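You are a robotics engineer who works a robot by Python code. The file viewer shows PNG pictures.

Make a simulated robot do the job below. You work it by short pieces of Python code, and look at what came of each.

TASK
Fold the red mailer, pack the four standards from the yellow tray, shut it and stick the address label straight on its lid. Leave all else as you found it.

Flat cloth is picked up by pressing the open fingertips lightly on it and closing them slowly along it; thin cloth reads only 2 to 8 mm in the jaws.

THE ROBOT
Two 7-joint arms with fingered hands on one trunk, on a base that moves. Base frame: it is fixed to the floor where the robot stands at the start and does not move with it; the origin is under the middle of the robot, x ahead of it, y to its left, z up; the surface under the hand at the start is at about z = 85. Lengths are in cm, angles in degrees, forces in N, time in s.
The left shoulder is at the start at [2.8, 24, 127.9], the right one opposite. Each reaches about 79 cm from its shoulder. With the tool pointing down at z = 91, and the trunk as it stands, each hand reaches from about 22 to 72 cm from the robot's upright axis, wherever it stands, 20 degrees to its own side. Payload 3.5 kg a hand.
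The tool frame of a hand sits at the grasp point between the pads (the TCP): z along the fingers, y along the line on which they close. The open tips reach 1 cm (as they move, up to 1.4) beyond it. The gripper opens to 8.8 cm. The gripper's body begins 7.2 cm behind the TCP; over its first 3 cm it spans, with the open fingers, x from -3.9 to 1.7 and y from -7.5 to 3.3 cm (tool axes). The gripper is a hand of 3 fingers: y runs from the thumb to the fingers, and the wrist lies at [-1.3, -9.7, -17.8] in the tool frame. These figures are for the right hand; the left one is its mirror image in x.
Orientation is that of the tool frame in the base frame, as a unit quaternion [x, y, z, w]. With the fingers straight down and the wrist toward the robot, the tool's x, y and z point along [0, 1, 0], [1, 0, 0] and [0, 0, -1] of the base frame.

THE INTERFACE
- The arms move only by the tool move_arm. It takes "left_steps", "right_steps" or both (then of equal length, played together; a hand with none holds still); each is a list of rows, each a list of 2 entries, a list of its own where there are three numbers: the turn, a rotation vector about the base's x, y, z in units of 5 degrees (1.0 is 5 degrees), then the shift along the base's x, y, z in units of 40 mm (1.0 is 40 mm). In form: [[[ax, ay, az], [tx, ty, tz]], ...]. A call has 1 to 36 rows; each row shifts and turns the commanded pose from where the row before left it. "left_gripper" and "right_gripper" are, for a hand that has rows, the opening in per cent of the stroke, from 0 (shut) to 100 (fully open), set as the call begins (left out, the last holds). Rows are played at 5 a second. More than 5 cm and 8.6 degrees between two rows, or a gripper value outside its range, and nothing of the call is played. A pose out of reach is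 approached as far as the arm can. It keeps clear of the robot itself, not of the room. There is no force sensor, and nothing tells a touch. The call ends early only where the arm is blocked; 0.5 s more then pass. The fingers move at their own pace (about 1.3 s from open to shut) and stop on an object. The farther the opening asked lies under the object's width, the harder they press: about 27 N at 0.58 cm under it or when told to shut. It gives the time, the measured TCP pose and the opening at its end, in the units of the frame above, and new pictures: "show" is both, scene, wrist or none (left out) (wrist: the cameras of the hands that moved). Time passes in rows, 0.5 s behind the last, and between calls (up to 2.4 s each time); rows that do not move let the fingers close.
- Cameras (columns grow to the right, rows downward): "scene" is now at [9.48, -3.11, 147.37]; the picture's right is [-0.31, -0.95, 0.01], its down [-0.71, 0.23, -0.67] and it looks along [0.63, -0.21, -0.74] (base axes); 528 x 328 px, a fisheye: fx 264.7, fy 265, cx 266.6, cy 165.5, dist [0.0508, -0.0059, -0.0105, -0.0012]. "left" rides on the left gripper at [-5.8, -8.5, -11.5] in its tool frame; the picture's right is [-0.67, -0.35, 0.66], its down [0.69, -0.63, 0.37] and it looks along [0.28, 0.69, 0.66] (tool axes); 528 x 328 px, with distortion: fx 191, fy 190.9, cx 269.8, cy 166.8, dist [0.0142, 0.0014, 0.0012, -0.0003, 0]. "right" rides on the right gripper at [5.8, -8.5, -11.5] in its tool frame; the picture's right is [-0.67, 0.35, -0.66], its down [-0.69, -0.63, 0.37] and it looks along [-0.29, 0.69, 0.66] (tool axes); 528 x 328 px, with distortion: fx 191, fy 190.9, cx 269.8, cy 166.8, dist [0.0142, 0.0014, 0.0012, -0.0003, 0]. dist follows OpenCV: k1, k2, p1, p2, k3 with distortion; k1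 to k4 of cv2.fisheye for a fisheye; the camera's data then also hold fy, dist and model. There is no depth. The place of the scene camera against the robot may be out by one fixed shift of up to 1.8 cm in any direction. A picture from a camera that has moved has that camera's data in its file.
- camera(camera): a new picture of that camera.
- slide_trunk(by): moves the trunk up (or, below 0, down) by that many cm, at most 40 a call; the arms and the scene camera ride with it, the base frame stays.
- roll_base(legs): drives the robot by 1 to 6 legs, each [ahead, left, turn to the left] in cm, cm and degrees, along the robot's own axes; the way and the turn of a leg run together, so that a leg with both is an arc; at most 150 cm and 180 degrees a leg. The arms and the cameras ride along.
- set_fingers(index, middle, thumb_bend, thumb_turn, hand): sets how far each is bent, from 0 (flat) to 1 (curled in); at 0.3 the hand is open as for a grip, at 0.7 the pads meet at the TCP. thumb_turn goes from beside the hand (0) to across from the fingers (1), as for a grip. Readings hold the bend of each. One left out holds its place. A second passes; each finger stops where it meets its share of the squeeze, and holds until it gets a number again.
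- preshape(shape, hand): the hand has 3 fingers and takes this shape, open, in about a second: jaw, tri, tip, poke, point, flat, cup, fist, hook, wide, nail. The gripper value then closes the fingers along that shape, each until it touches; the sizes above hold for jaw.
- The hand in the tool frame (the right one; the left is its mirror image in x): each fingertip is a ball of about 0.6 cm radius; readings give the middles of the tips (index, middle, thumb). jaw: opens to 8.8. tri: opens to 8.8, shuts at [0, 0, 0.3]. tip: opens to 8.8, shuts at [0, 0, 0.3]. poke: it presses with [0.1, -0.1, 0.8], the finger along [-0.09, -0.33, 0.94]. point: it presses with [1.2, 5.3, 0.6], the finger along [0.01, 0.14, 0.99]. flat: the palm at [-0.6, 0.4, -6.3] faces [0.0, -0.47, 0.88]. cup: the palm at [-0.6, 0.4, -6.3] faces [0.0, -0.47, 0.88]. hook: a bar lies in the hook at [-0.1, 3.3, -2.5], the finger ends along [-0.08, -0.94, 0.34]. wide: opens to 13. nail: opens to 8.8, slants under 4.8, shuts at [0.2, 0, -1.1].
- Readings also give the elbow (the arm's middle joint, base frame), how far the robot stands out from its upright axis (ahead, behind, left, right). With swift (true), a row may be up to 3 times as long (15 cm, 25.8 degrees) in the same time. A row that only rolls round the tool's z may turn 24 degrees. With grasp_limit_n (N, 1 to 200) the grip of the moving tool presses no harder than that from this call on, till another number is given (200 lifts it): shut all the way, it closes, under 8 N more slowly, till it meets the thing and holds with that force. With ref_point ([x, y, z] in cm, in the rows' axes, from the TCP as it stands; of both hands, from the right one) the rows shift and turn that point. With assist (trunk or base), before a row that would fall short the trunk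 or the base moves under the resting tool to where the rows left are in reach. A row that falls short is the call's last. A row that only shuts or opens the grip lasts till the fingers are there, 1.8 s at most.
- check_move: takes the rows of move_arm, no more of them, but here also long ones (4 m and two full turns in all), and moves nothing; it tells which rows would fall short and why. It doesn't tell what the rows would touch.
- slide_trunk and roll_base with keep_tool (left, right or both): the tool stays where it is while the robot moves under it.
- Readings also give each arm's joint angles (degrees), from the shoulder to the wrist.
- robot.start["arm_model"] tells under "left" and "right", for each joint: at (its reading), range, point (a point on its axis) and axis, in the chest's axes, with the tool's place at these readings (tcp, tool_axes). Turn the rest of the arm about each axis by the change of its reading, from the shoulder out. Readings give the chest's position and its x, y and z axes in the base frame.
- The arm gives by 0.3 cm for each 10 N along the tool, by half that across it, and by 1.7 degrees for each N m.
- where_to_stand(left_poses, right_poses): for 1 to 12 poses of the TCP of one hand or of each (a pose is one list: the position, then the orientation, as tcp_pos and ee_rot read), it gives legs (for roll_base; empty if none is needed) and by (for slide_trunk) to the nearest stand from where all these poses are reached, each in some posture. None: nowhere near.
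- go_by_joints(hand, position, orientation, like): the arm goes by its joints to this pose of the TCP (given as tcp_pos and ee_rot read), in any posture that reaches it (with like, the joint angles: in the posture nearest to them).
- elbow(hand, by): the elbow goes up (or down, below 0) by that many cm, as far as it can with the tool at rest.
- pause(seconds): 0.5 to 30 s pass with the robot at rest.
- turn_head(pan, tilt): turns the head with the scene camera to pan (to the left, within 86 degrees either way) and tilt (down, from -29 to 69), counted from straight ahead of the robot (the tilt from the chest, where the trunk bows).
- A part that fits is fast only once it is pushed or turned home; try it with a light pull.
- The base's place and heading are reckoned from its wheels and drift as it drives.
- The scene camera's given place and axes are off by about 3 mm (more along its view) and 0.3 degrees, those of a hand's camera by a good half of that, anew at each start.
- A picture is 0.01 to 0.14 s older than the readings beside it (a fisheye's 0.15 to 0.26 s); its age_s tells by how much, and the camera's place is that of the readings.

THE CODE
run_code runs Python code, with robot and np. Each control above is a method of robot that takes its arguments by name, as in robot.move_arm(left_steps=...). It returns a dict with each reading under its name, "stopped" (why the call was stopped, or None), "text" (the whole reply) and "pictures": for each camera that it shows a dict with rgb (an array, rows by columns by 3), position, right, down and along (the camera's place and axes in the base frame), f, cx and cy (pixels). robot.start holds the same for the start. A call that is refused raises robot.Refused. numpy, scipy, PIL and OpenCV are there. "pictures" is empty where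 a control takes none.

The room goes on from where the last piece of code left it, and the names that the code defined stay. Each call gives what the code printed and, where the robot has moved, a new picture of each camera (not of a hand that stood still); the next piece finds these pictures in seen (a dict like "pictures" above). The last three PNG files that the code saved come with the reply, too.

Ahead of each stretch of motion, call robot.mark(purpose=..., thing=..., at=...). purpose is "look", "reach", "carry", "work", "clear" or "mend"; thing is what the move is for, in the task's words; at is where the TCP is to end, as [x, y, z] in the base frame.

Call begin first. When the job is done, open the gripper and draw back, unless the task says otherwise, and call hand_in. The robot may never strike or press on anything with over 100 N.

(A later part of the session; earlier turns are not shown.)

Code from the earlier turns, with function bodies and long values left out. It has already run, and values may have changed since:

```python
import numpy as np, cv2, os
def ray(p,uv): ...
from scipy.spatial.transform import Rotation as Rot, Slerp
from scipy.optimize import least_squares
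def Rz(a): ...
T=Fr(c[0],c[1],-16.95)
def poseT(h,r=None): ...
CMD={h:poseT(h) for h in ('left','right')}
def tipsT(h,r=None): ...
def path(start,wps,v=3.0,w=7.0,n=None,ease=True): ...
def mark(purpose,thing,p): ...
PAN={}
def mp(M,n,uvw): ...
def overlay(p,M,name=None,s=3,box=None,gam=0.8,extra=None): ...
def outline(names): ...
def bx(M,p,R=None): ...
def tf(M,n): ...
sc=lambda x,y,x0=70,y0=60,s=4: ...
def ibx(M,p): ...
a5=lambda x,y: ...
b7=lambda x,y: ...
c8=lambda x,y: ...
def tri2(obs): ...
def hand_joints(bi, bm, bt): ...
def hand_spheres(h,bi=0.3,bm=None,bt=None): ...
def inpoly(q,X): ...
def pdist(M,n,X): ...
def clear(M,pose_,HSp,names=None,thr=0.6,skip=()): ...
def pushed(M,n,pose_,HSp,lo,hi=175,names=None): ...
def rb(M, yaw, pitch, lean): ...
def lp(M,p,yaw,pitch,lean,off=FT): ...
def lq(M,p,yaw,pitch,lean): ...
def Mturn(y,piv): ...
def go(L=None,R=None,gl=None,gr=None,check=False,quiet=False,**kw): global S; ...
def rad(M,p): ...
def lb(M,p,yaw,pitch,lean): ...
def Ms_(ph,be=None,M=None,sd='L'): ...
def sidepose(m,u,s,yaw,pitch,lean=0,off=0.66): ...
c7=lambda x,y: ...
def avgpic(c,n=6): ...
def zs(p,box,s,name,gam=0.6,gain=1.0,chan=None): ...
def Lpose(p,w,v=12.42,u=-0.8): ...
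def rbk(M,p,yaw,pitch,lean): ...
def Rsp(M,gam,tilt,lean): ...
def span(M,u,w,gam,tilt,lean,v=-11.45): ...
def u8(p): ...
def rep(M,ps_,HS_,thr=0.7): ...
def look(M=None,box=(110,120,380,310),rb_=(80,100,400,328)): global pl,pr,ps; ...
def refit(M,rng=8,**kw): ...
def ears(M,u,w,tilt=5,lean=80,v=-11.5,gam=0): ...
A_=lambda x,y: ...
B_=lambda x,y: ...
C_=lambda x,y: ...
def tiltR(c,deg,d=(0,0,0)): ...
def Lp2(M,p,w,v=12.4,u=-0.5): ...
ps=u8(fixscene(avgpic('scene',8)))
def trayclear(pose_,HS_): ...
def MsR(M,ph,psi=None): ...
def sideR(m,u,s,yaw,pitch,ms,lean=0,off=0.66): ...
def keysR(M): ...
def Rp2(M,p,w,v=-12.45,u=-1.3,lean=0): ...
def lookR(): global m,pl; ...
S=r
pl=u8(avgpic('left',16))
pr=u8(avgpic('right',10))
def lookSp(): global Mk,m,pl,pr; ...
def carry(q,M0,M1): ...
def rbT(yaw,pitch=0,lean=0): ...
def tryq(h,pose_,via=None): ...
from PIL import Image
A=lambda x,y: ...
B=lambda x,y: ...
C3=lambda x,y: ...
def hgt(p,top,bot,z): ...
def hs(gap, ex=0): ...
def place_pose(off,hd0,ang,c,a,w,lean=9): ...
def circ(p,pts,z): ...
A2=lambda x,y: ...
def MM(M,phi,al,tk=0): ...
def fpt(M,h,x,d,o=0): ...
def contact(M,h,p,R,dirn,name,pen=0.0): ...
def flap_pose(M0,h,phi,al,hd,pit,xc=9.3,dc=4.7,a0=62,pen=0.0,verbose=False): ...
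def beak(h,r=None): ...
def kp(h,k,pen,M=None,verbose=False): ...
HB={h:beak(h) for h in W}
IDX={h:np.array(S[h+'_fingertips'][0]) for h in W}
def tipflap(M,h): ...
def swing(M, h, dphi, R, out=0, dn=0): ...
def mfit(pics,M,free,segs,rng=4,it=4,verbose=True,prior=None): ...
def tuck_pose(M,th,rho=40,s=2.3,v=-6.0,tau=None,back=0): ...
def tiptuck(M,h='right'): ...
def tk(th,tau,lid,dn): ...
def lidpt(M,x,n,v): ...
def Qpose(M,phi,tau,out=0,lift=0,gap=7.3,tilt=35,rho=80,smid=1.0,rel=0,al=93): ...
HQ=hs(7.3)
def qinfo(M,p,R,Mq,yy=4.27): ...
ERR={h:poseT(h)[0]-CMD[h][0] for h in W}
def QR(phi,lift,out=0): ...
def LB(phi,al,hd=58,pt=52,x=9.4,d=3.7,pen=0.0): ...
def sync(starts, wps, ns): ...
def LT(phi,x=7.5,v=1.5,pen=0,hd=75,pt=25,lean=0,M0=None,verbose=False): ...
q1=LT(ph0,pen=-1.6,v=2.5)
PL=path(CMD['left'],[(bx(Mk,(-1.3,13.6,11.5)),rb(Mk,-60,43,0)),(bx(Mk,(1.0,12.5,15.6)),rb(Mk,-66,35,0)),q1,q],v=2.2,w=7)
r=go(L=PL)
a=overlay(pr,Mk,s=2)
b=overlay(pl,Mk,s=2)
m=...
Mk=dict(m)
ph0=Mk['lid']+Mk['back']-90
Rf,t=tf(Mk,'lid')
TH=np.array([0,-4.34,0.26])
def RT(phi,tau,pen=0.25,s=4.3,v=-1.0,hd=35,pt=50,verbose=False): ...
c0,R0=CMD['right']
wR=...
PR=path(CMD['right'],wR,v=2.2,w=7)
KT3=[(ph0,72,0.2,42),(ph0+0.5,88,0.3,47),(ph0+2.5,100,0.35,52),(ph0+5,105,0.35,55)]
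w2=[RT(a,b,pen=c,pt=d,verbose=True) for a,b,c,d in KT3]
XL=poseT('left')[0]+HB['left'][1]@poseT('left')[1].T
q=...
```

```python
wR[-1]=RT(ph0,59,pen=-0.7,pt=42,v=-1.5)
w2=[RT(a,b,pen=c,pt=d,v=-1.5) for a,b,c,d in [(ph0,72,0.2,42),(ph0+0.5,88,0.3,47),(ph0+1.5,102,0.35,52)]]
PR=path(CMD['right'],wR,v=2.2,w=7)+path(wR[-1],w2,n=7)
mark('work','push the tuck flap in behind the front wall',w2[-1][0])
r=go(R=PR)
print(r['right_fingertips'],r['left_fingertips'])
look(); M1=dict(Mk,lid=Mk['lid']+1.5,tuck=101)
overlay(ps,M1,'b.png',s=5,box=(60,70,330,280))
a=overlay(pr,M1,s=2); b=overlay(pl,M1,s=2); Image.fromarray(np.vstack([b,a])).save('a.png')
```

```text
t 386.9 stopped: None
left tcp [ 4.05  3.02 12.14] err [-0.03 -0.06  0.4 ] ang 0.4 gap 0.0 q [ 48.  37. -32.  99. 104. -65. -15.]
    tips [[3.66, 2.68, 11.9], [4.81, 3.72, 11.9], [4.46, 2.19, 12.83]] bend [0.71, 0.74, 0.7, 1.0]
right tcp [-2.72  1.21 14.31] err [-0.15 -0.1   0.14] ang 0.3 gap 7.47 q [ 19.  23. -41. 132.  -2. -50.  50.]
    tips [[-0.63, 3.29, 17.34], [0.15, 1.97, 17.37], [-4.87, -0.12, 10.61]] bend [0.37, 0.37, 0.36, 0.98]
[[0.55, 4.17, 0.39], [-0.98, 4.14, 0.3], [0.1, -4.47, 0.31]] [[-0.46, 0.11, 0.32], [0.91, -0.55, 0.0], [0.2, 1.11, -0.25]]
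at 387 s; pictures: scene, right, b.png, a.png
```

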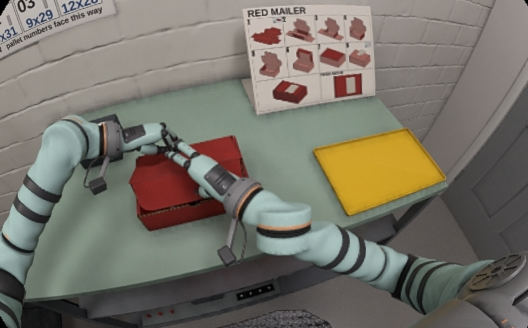

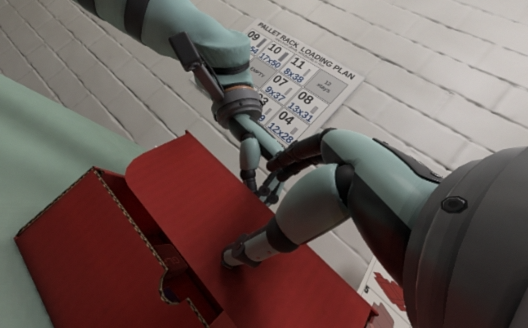

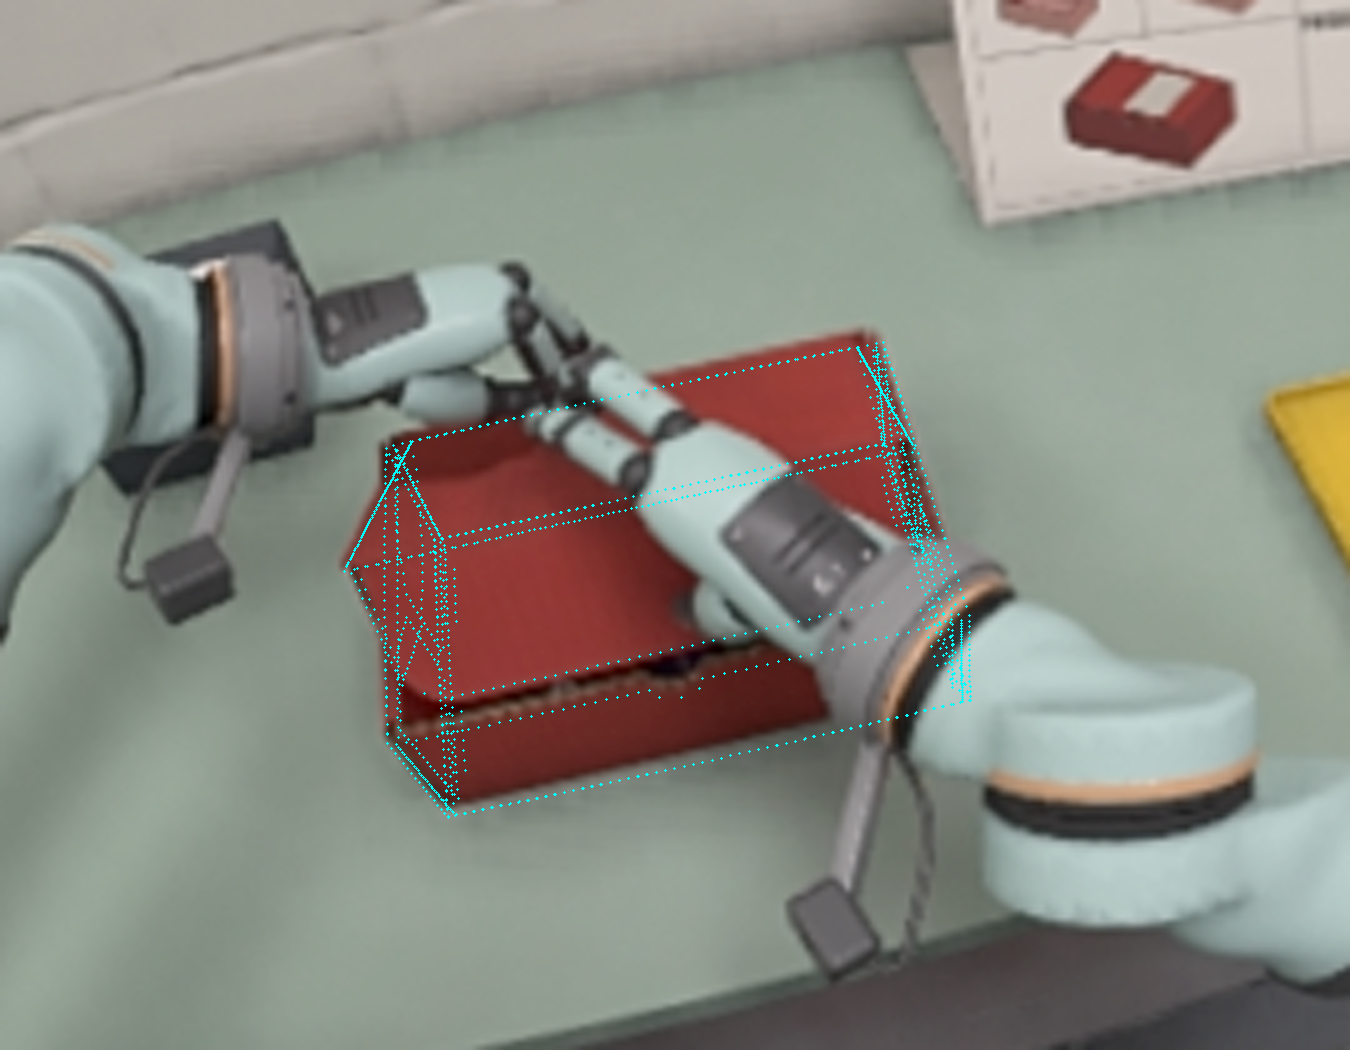

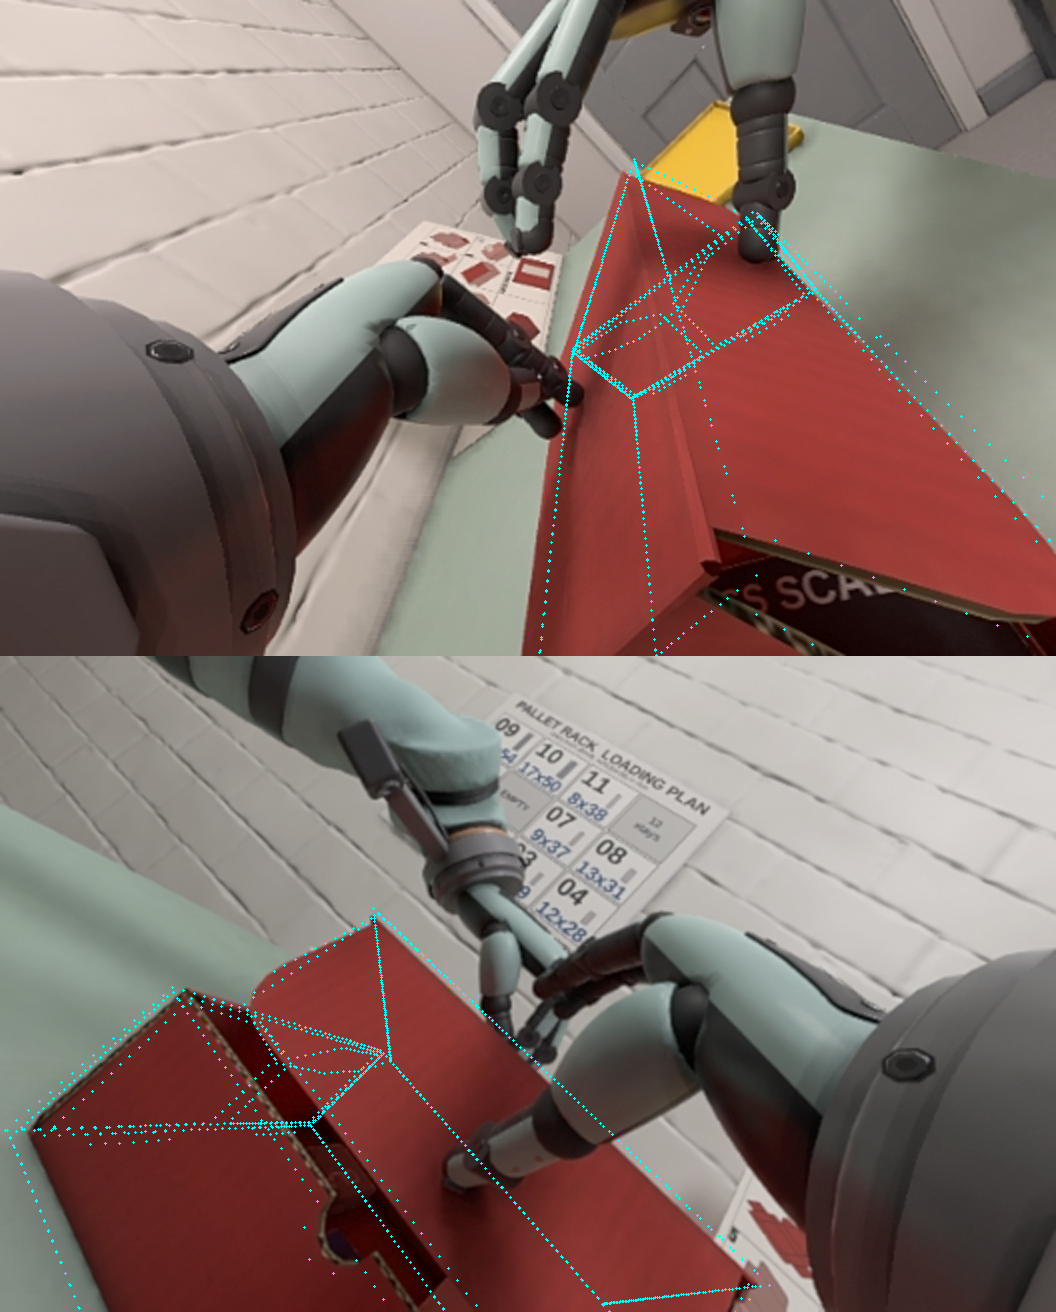

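```python
zs(pr,(90,140,260,328),7,'a.png',gam=0.55); zs(ps,(120,170,240,240),12,'b.png',gam=0.6); zs(pl,(330,200,528,328),7,'c.png',gam=0.6)
m=mfit([ps,pr],dict(Mk,u=2.6,lid=61,tuck=94,yaw=0),['u','v','yaw','lid'],[('base',(-7.5,-11),(-7.5,11)),('lid',(14.6,10.4),(14.6,-10.4)),('lid',(29.15,10.4),(29.15,-10.4)),('front',(-7.6,11.5),(-14.6,11.5))],rng=6,it=6)
print(PAN['front']['poly'])
```

```text
{'u': 2.61, 'v': 1.38, 'yaw': 0.09, 'lid': 60.85} n [58 43] rms 0.68
[[ -7.5  -11.3    0.  ]
 [-14.6  -11.3    0.  ]
 [-14.6   -1.05   0.  ]
 [-13.9   -0.8    0.  ]
 [-13.55   0.     0.  ]
 [-13.9    0.8    0.  ]
 [-14.6    1.05   0.  ]
 [-14.6   11.3    0.  ]
 [ -7.5   11.3    0.  ]]
at 387 s; pictures: a.png, b.png, c.png
```

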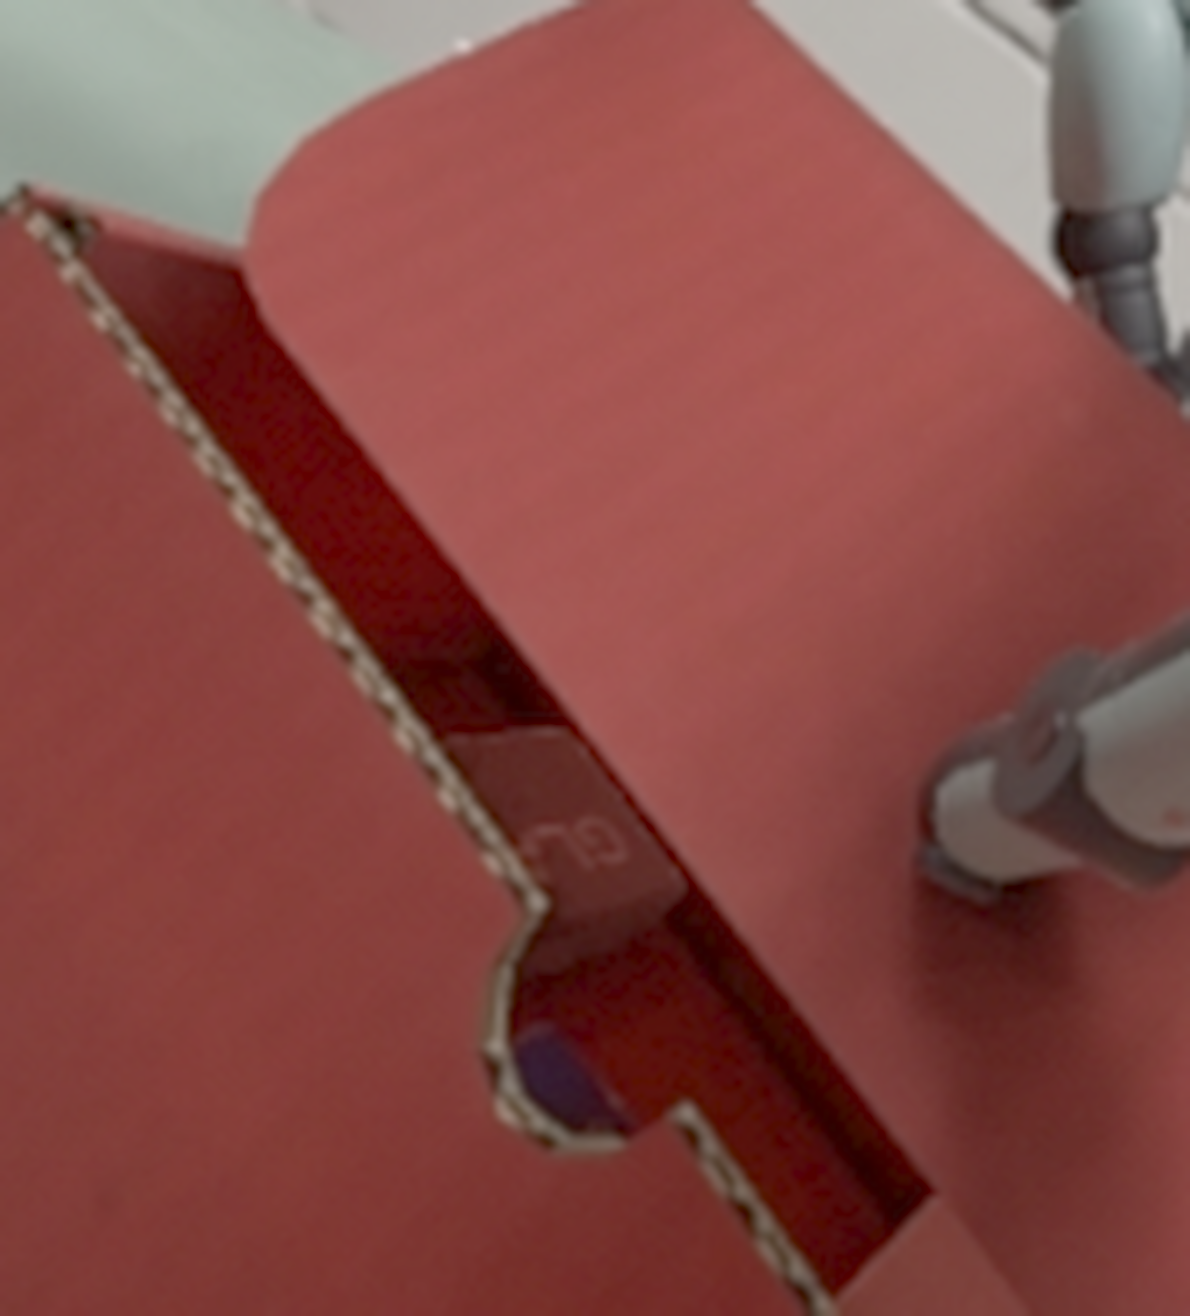

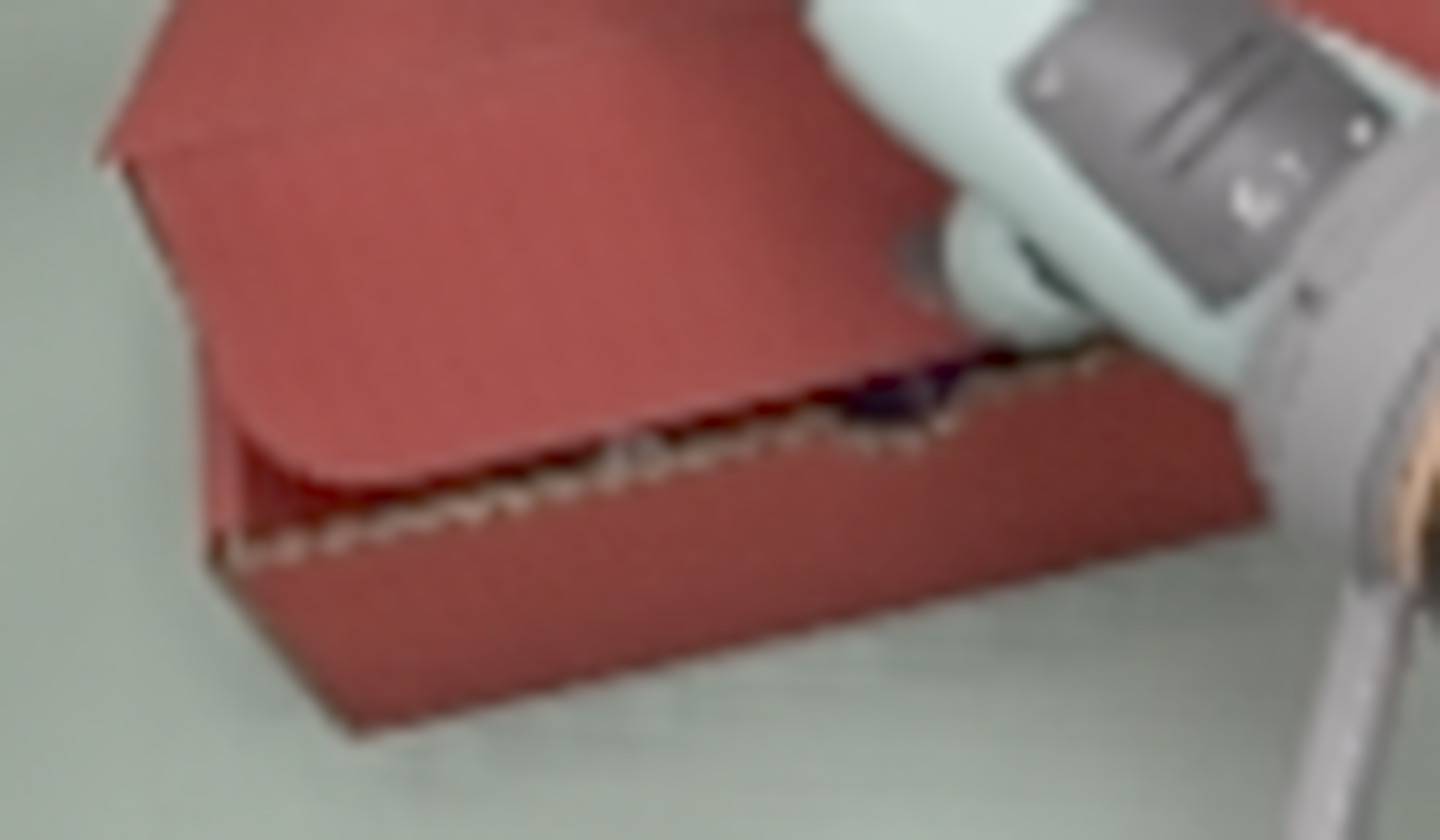

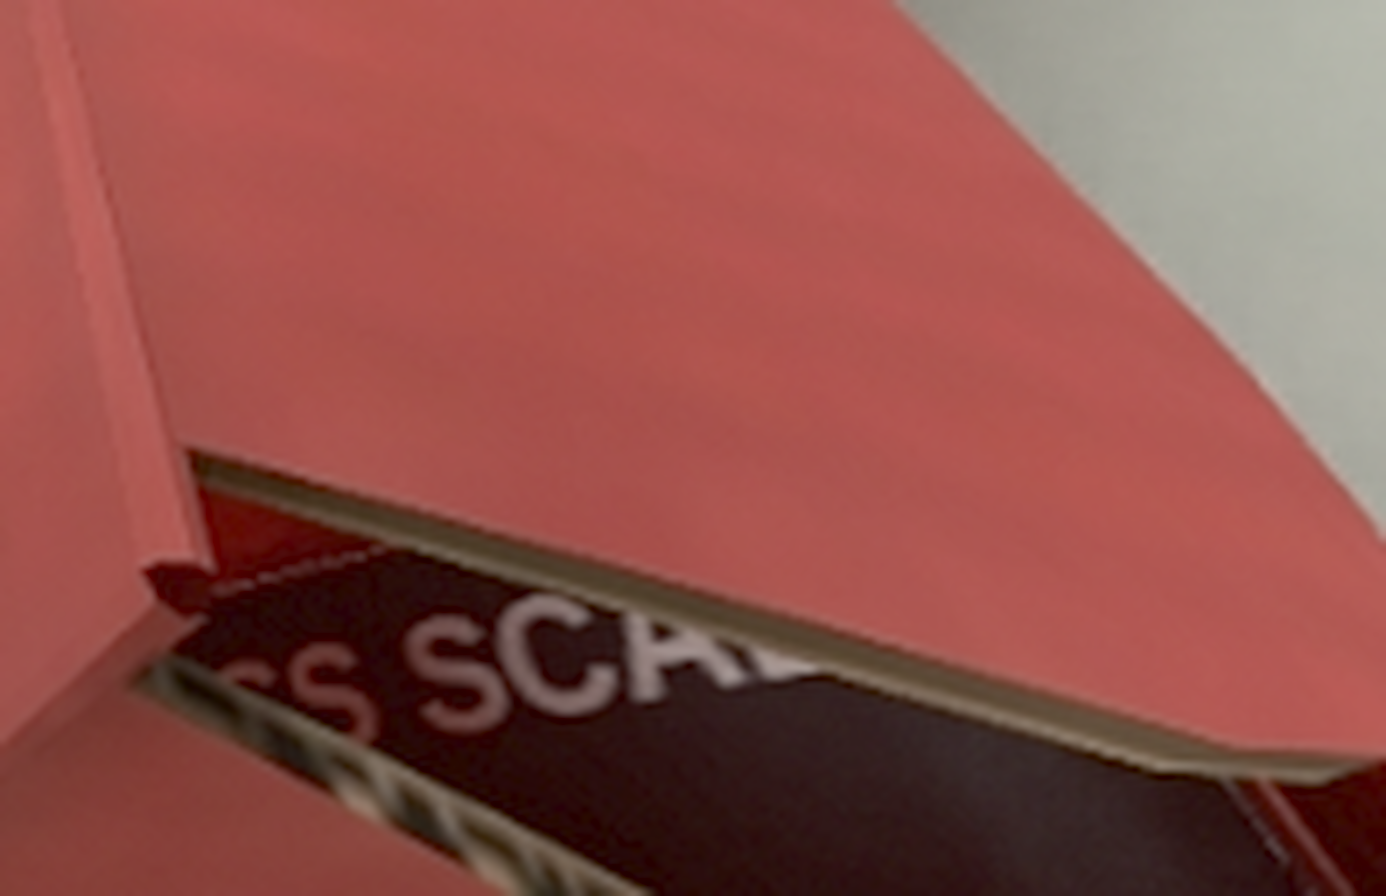

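```python
def linefit(M,obs,x0=(-7.5,8)):
    def f(x):
        e=[]
        for p,uv in obs:
            d=Rz(-M['yaw'])@T.R.T@ray(p,uv); o=ibx(M,T.l(p['position'])); d2=d[[0,2]]/np.linalg.norm(d[[0,2]]); r=x-o[[0,2]]
            e.append(d2[0]*r[1]-d2[1]*r[0])
        return np.array(e)
    r=least_squares(f,x0); return r.x.round(2),r.fun.round(2)
Aa=lambda x,y:sc(x,y,90,140,7); Ab=lambda x,y:sc(x,y,120,170,12); Ac=lambda x,y:sc(x,y,330,200,7)
tuckE=[(pr,Aa(*q)) for q in [(265,325),(560,700),(935,1190)]]+[(pl,Ac(*q)) for q in [(900,5),(1230,345)]]+[(ps,Ab(*q)) for q in [(380,480),(700,410),(980,350)]]
wallE=[(pr,Aa(*q)) for q in [(100,310),(300,570),(540,905),(685,1110)]]+[(ps,Ab(*q)) for q in [(300,535),(800,425),(1080,360)]]
print('tuck',linefit(m,tuckE)); print('wall',linefit(m,wallE)); print(ibx(m,T.l(pl['position'])))
for tau in (90,95,100,105): print(tau,ibx(m,mp(dict(m,tuck=tau),'tuck',(35.55,0,-0.11))).round(2))
Rf,t=tf(m,'lid'); print('left tips on lid',((tipsT('left')-t)@Rf-[14.6,0,0]).round(2)); print(tiptuck(dict(m,tuck=95)))
```

```text
tuck (array([-7.76,  8.6 ]), array([ 0.02, -0.  , -0.  ,  0.01,  0.  , -0.09, -0.02,  0.08]))
wall (array([-7.61,  7.32]), array([ 0.04, -0.03, -0.01, -0.  , -0.08,  0.02,  0.05]))
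[-7.26 12.49 19.23]
90 [-8.29  0.    9.06]
95 [-7.8   0.    8.79]
100 [-7.29 -0.    8.57]
105 [-6.76  0.    8.39]
left tips on lid [[ 8.    1.3  -0.73]
 [ 7.    2.34 -1.31]
 [ 7.77  0.81 -1.94]]
[[-3.27  1.92 -0.4 ]
 [-3.63  0.6  -1.1 ]
 [ 4.62 -1.49  0.59]]
at 387 s; pictures: none, as the robot has not moved
```

```python
Mk=dict(m,tuck=95)
cR,RR_=CMD['right']; cL,RL_=CMD['left']
r=go(L=path(CMD['left'],[(cL+[-0.35,0,0.1],RL_)],n=3),R=path(CMD['right'],[(cR+[0.8,0,-0.28],RR_)],n=3))
look()
m=mfit([ps,pr],dict(Mk,tuck=103),['u','v','yaw','lid'],[('base',(-7.5,-11),(-7.5,11)),('lid',(14.6,10.4),(14.6,-10.4)),('lid',(29.15,10.4),(29.15,-10.4)),('front',(-7.6,11.5),(-14.6,11.5))],rng=6,it=6)
zs(pr,(90,140,260,328),7,'a.png',gam=0.55); zs(ps,(120,170,240,240),12,'b.png',gam=0.6); zs(pl,(330,200,528,328),7,'c.png',gam=0.6)
```

```text
t 390.1 stopped: None
left tcp [ 3.63  2.99 12.33] err [-0.1  -0.08  0.49] ang 0.2 gap 0.0 q [ 48.  38. -32. 100. 104. -64. -14.]
    tips [[3.25, 2.65, 12.09], [4.39, 3.7, 12.09], [4.05, 2.17, 13.03]] bend [0.7, 0.74, 0.7, 1.0]
right tcp [-2.02  1.15 14.13] err [-0.25 -0.16  0.24] ang 0.1 gap 7.46 q [ 20.  23. -40. 130.  -1. -48.  50.]
    tips [[0.06, 3.22, 17.17], [0.84, 1.9, 17.2], [-4.17, -0.17, 10.42]] bend [0.37, 0.37, 0.36, 0.98]
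{'u': 2.69, 'v': 1.32, 'yaw': 1.39, 'lid': 61.27} n [60 42] rms 1.04
at 390 s; pictures: scene, right, a.png, b.png, c.png
```

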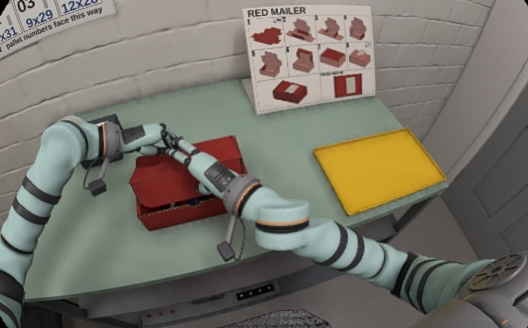

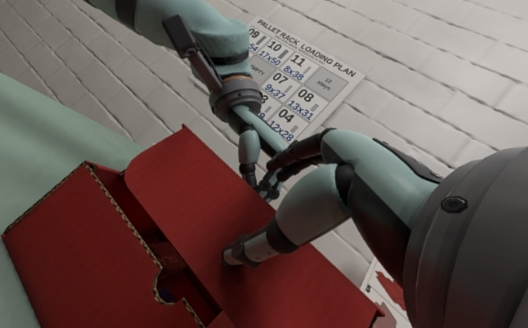

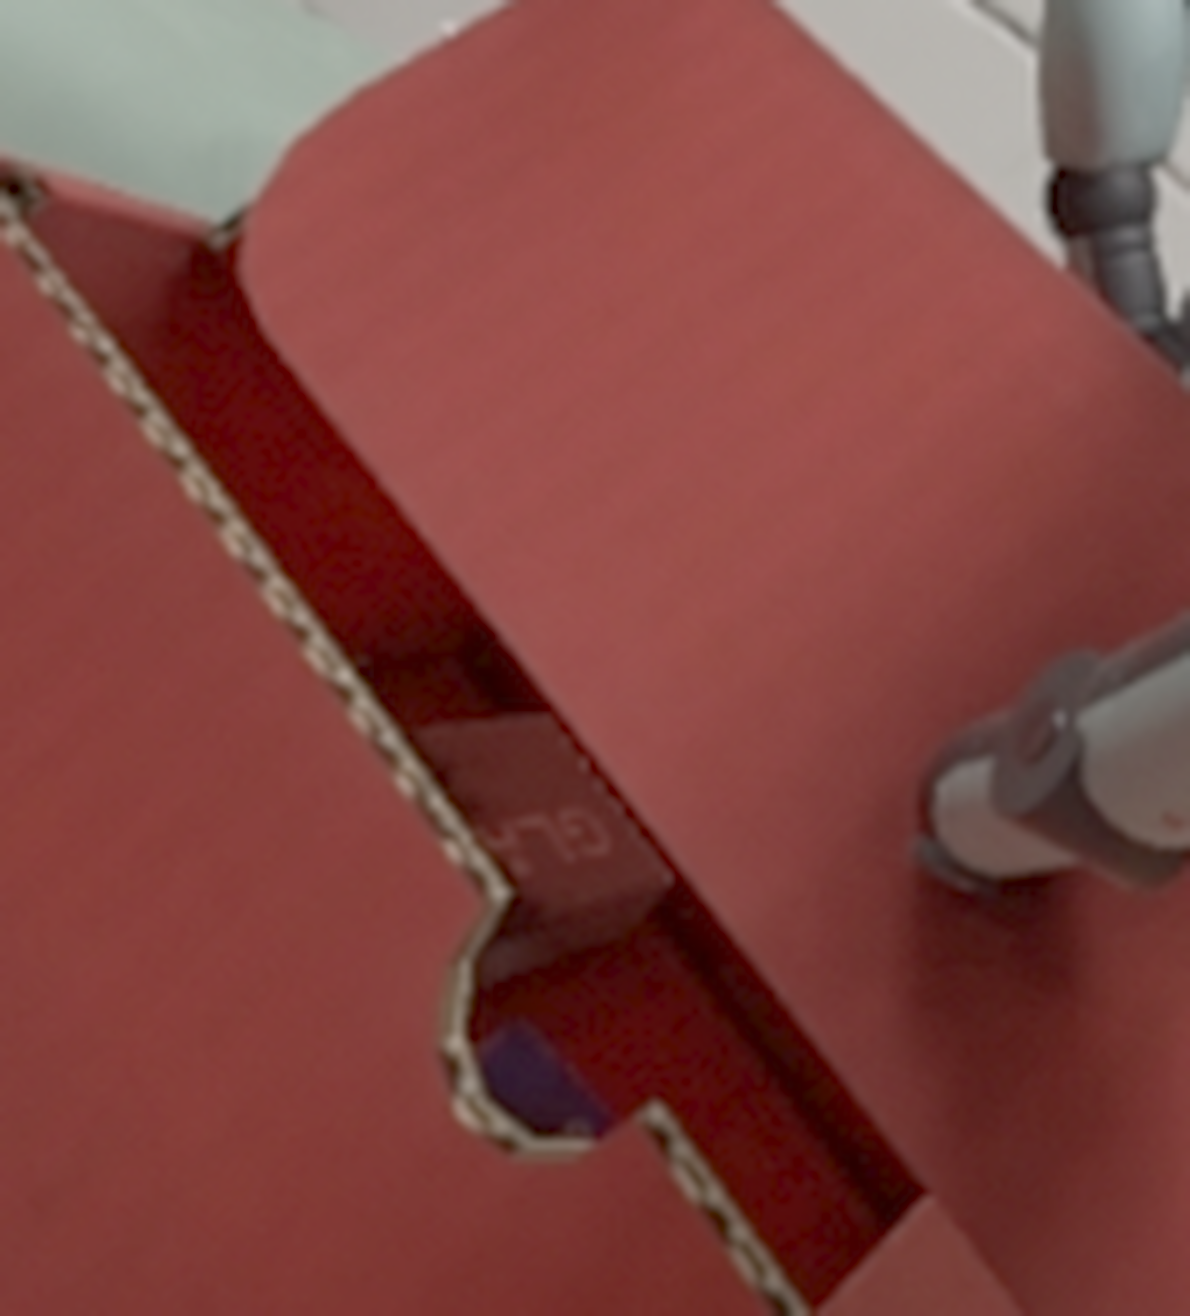

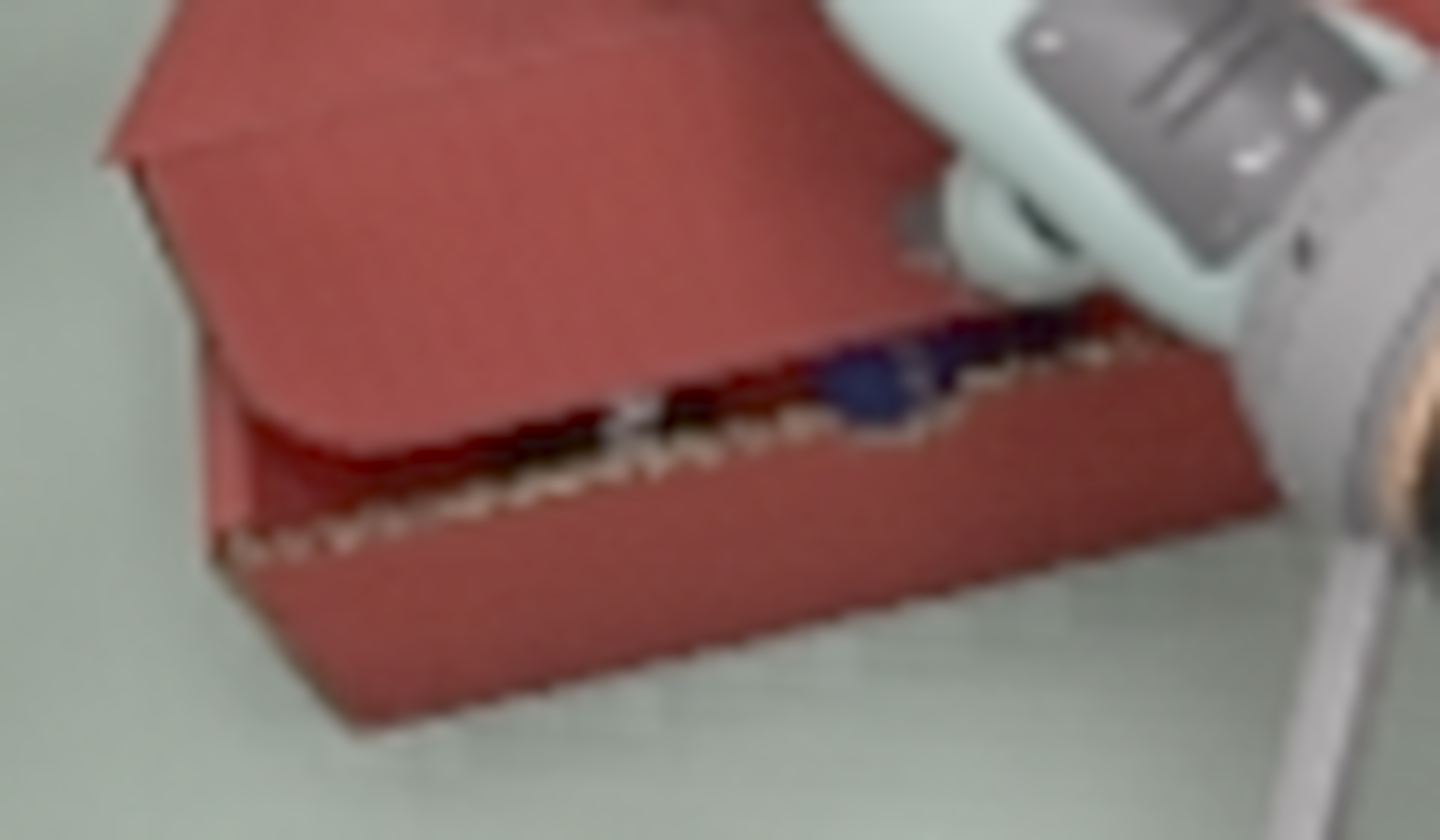

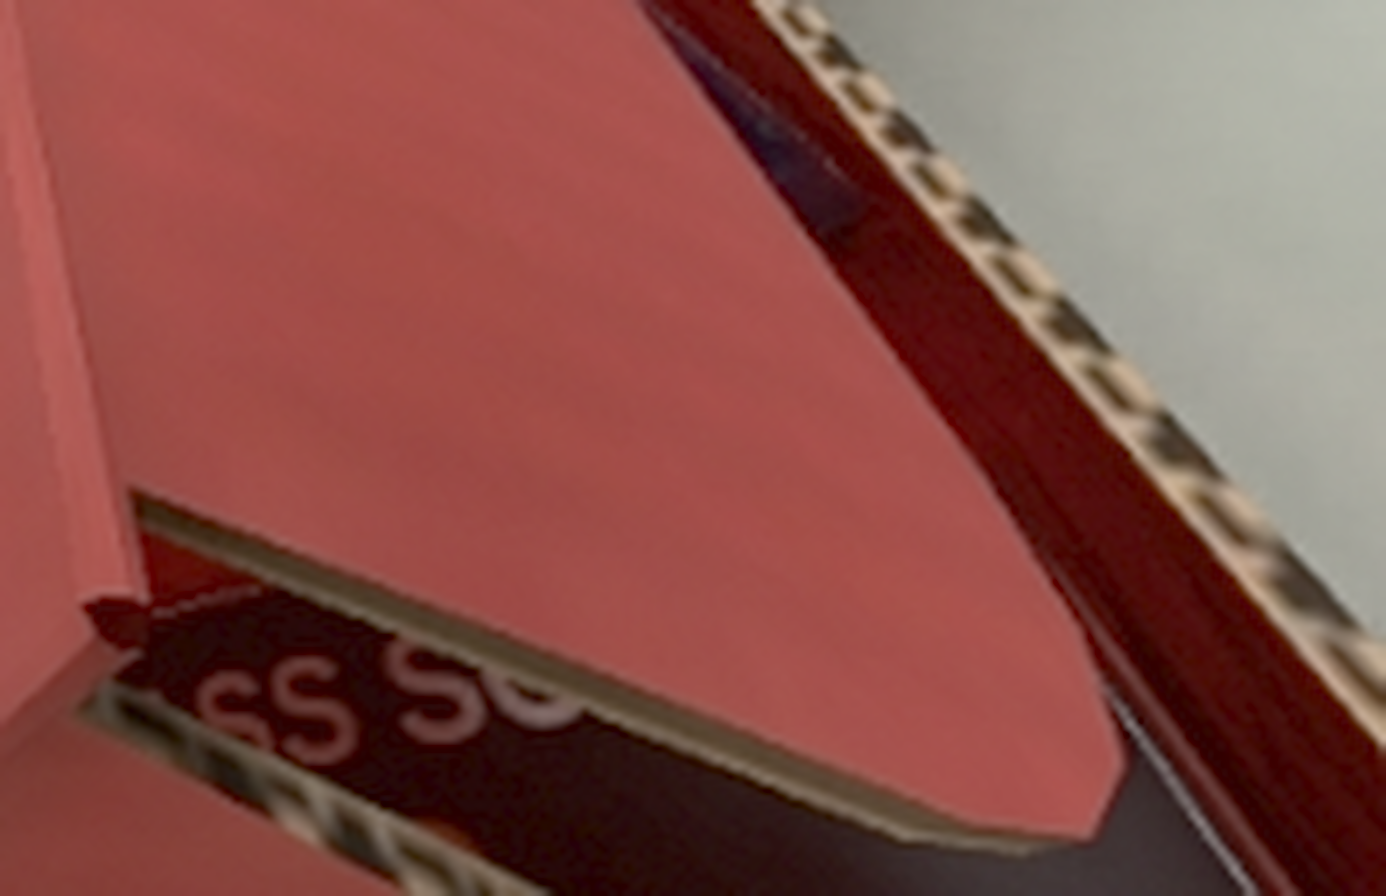

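```python
Mk=dict(m,yaw=0.8)
def about_hinge(M,h,off,dphi,extra=(0,0,0)):
    hp=mp(M,'lid',(14.6,0)); ax=Rz(M['yaw'])@np.array([0,-1.,0]); Q=Rot.from_rotvec(ax*np.radians(dphi)).as_matrix()
    c,R=CMD[h]; t0=poseT(h)[0]+poseT(h)[1]@off
    return c+(hp+Q@(t0-hp)-t0)+np.array(extra),R
qL=about_hinge(Mk,'left',IDX['left'],8,(-0.1,0,-0.1)); qR=about_hinge(Mk,'right',TH,8)
print(clear(dict(Mk,lid=Mk['lid']+8),(qR[0]+[-0.25,-0.15,0.24],qR[1]),HQ,thr=1.2))
mark('work','lower the mailer lid with the tuck inside',qL[0])
r=go(L=path(CMD['left'],[qL],n=4),R=path(CMD['right'],[qR],n=4))
look()
m=mfit([ps,pr],dict(Mk,lid=Mk['lid']+8),['u','v','yaw','lid'],[('base',(-7.5,-11),(-7.5,11)),('lid',(14.6,10.4),(14.6,-10.4)),('lid',(29.15,10.4),(29.15,-10.4)),('front',(-7.6,11.5),(-14.6,11.5))],rng=6,it=6)
zs(pr,(90,120,300,328),6,'a.png',gam=0.55); zs(ps,(120,120,270,240),9,'b.png',gam=0.6); zs(pl,(280,140,528,328),6,'c.png',gam=0.6)
```

```text
['front/thumbD 0.86', 'tuck/thumbD -0.14']
t 391.4 stopped: None
left tcp [ 2.97  3.06 11.22] err [-0.06 -0.    0.51] ang 0.2 gap 0.0 q [ 46.  38. -32. 101. 102. -63. -15.]
    tips [[2.58, 2.72, 10.98], [3.73, 3.77, 10.98], [3.38, 2.24, 11.92]] bend [0.7, 0.74, 0.7, 1.0]
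right tcp [-2.25  1.15 12.06] err [-0.16 -0.17  0.21] ang 0.2 gap 7.15 q [ 17.  23. -41. 128.  -6. -44.  50.]
    tips [[-0.16, 3.21, 15.1], [0.62, 1.89, 15.13], [-4.36, -0.27, 8.57]] bend [0.37, 0.37, 0.38, 0.99]
{'u': 2.78, 'v': 1.45, 'yaw': 0.24, 'lid': 69.35} n [52 48] rms 0.54
at 392 s; pictures: scene, right, left, a.png, b.png, c.png
```

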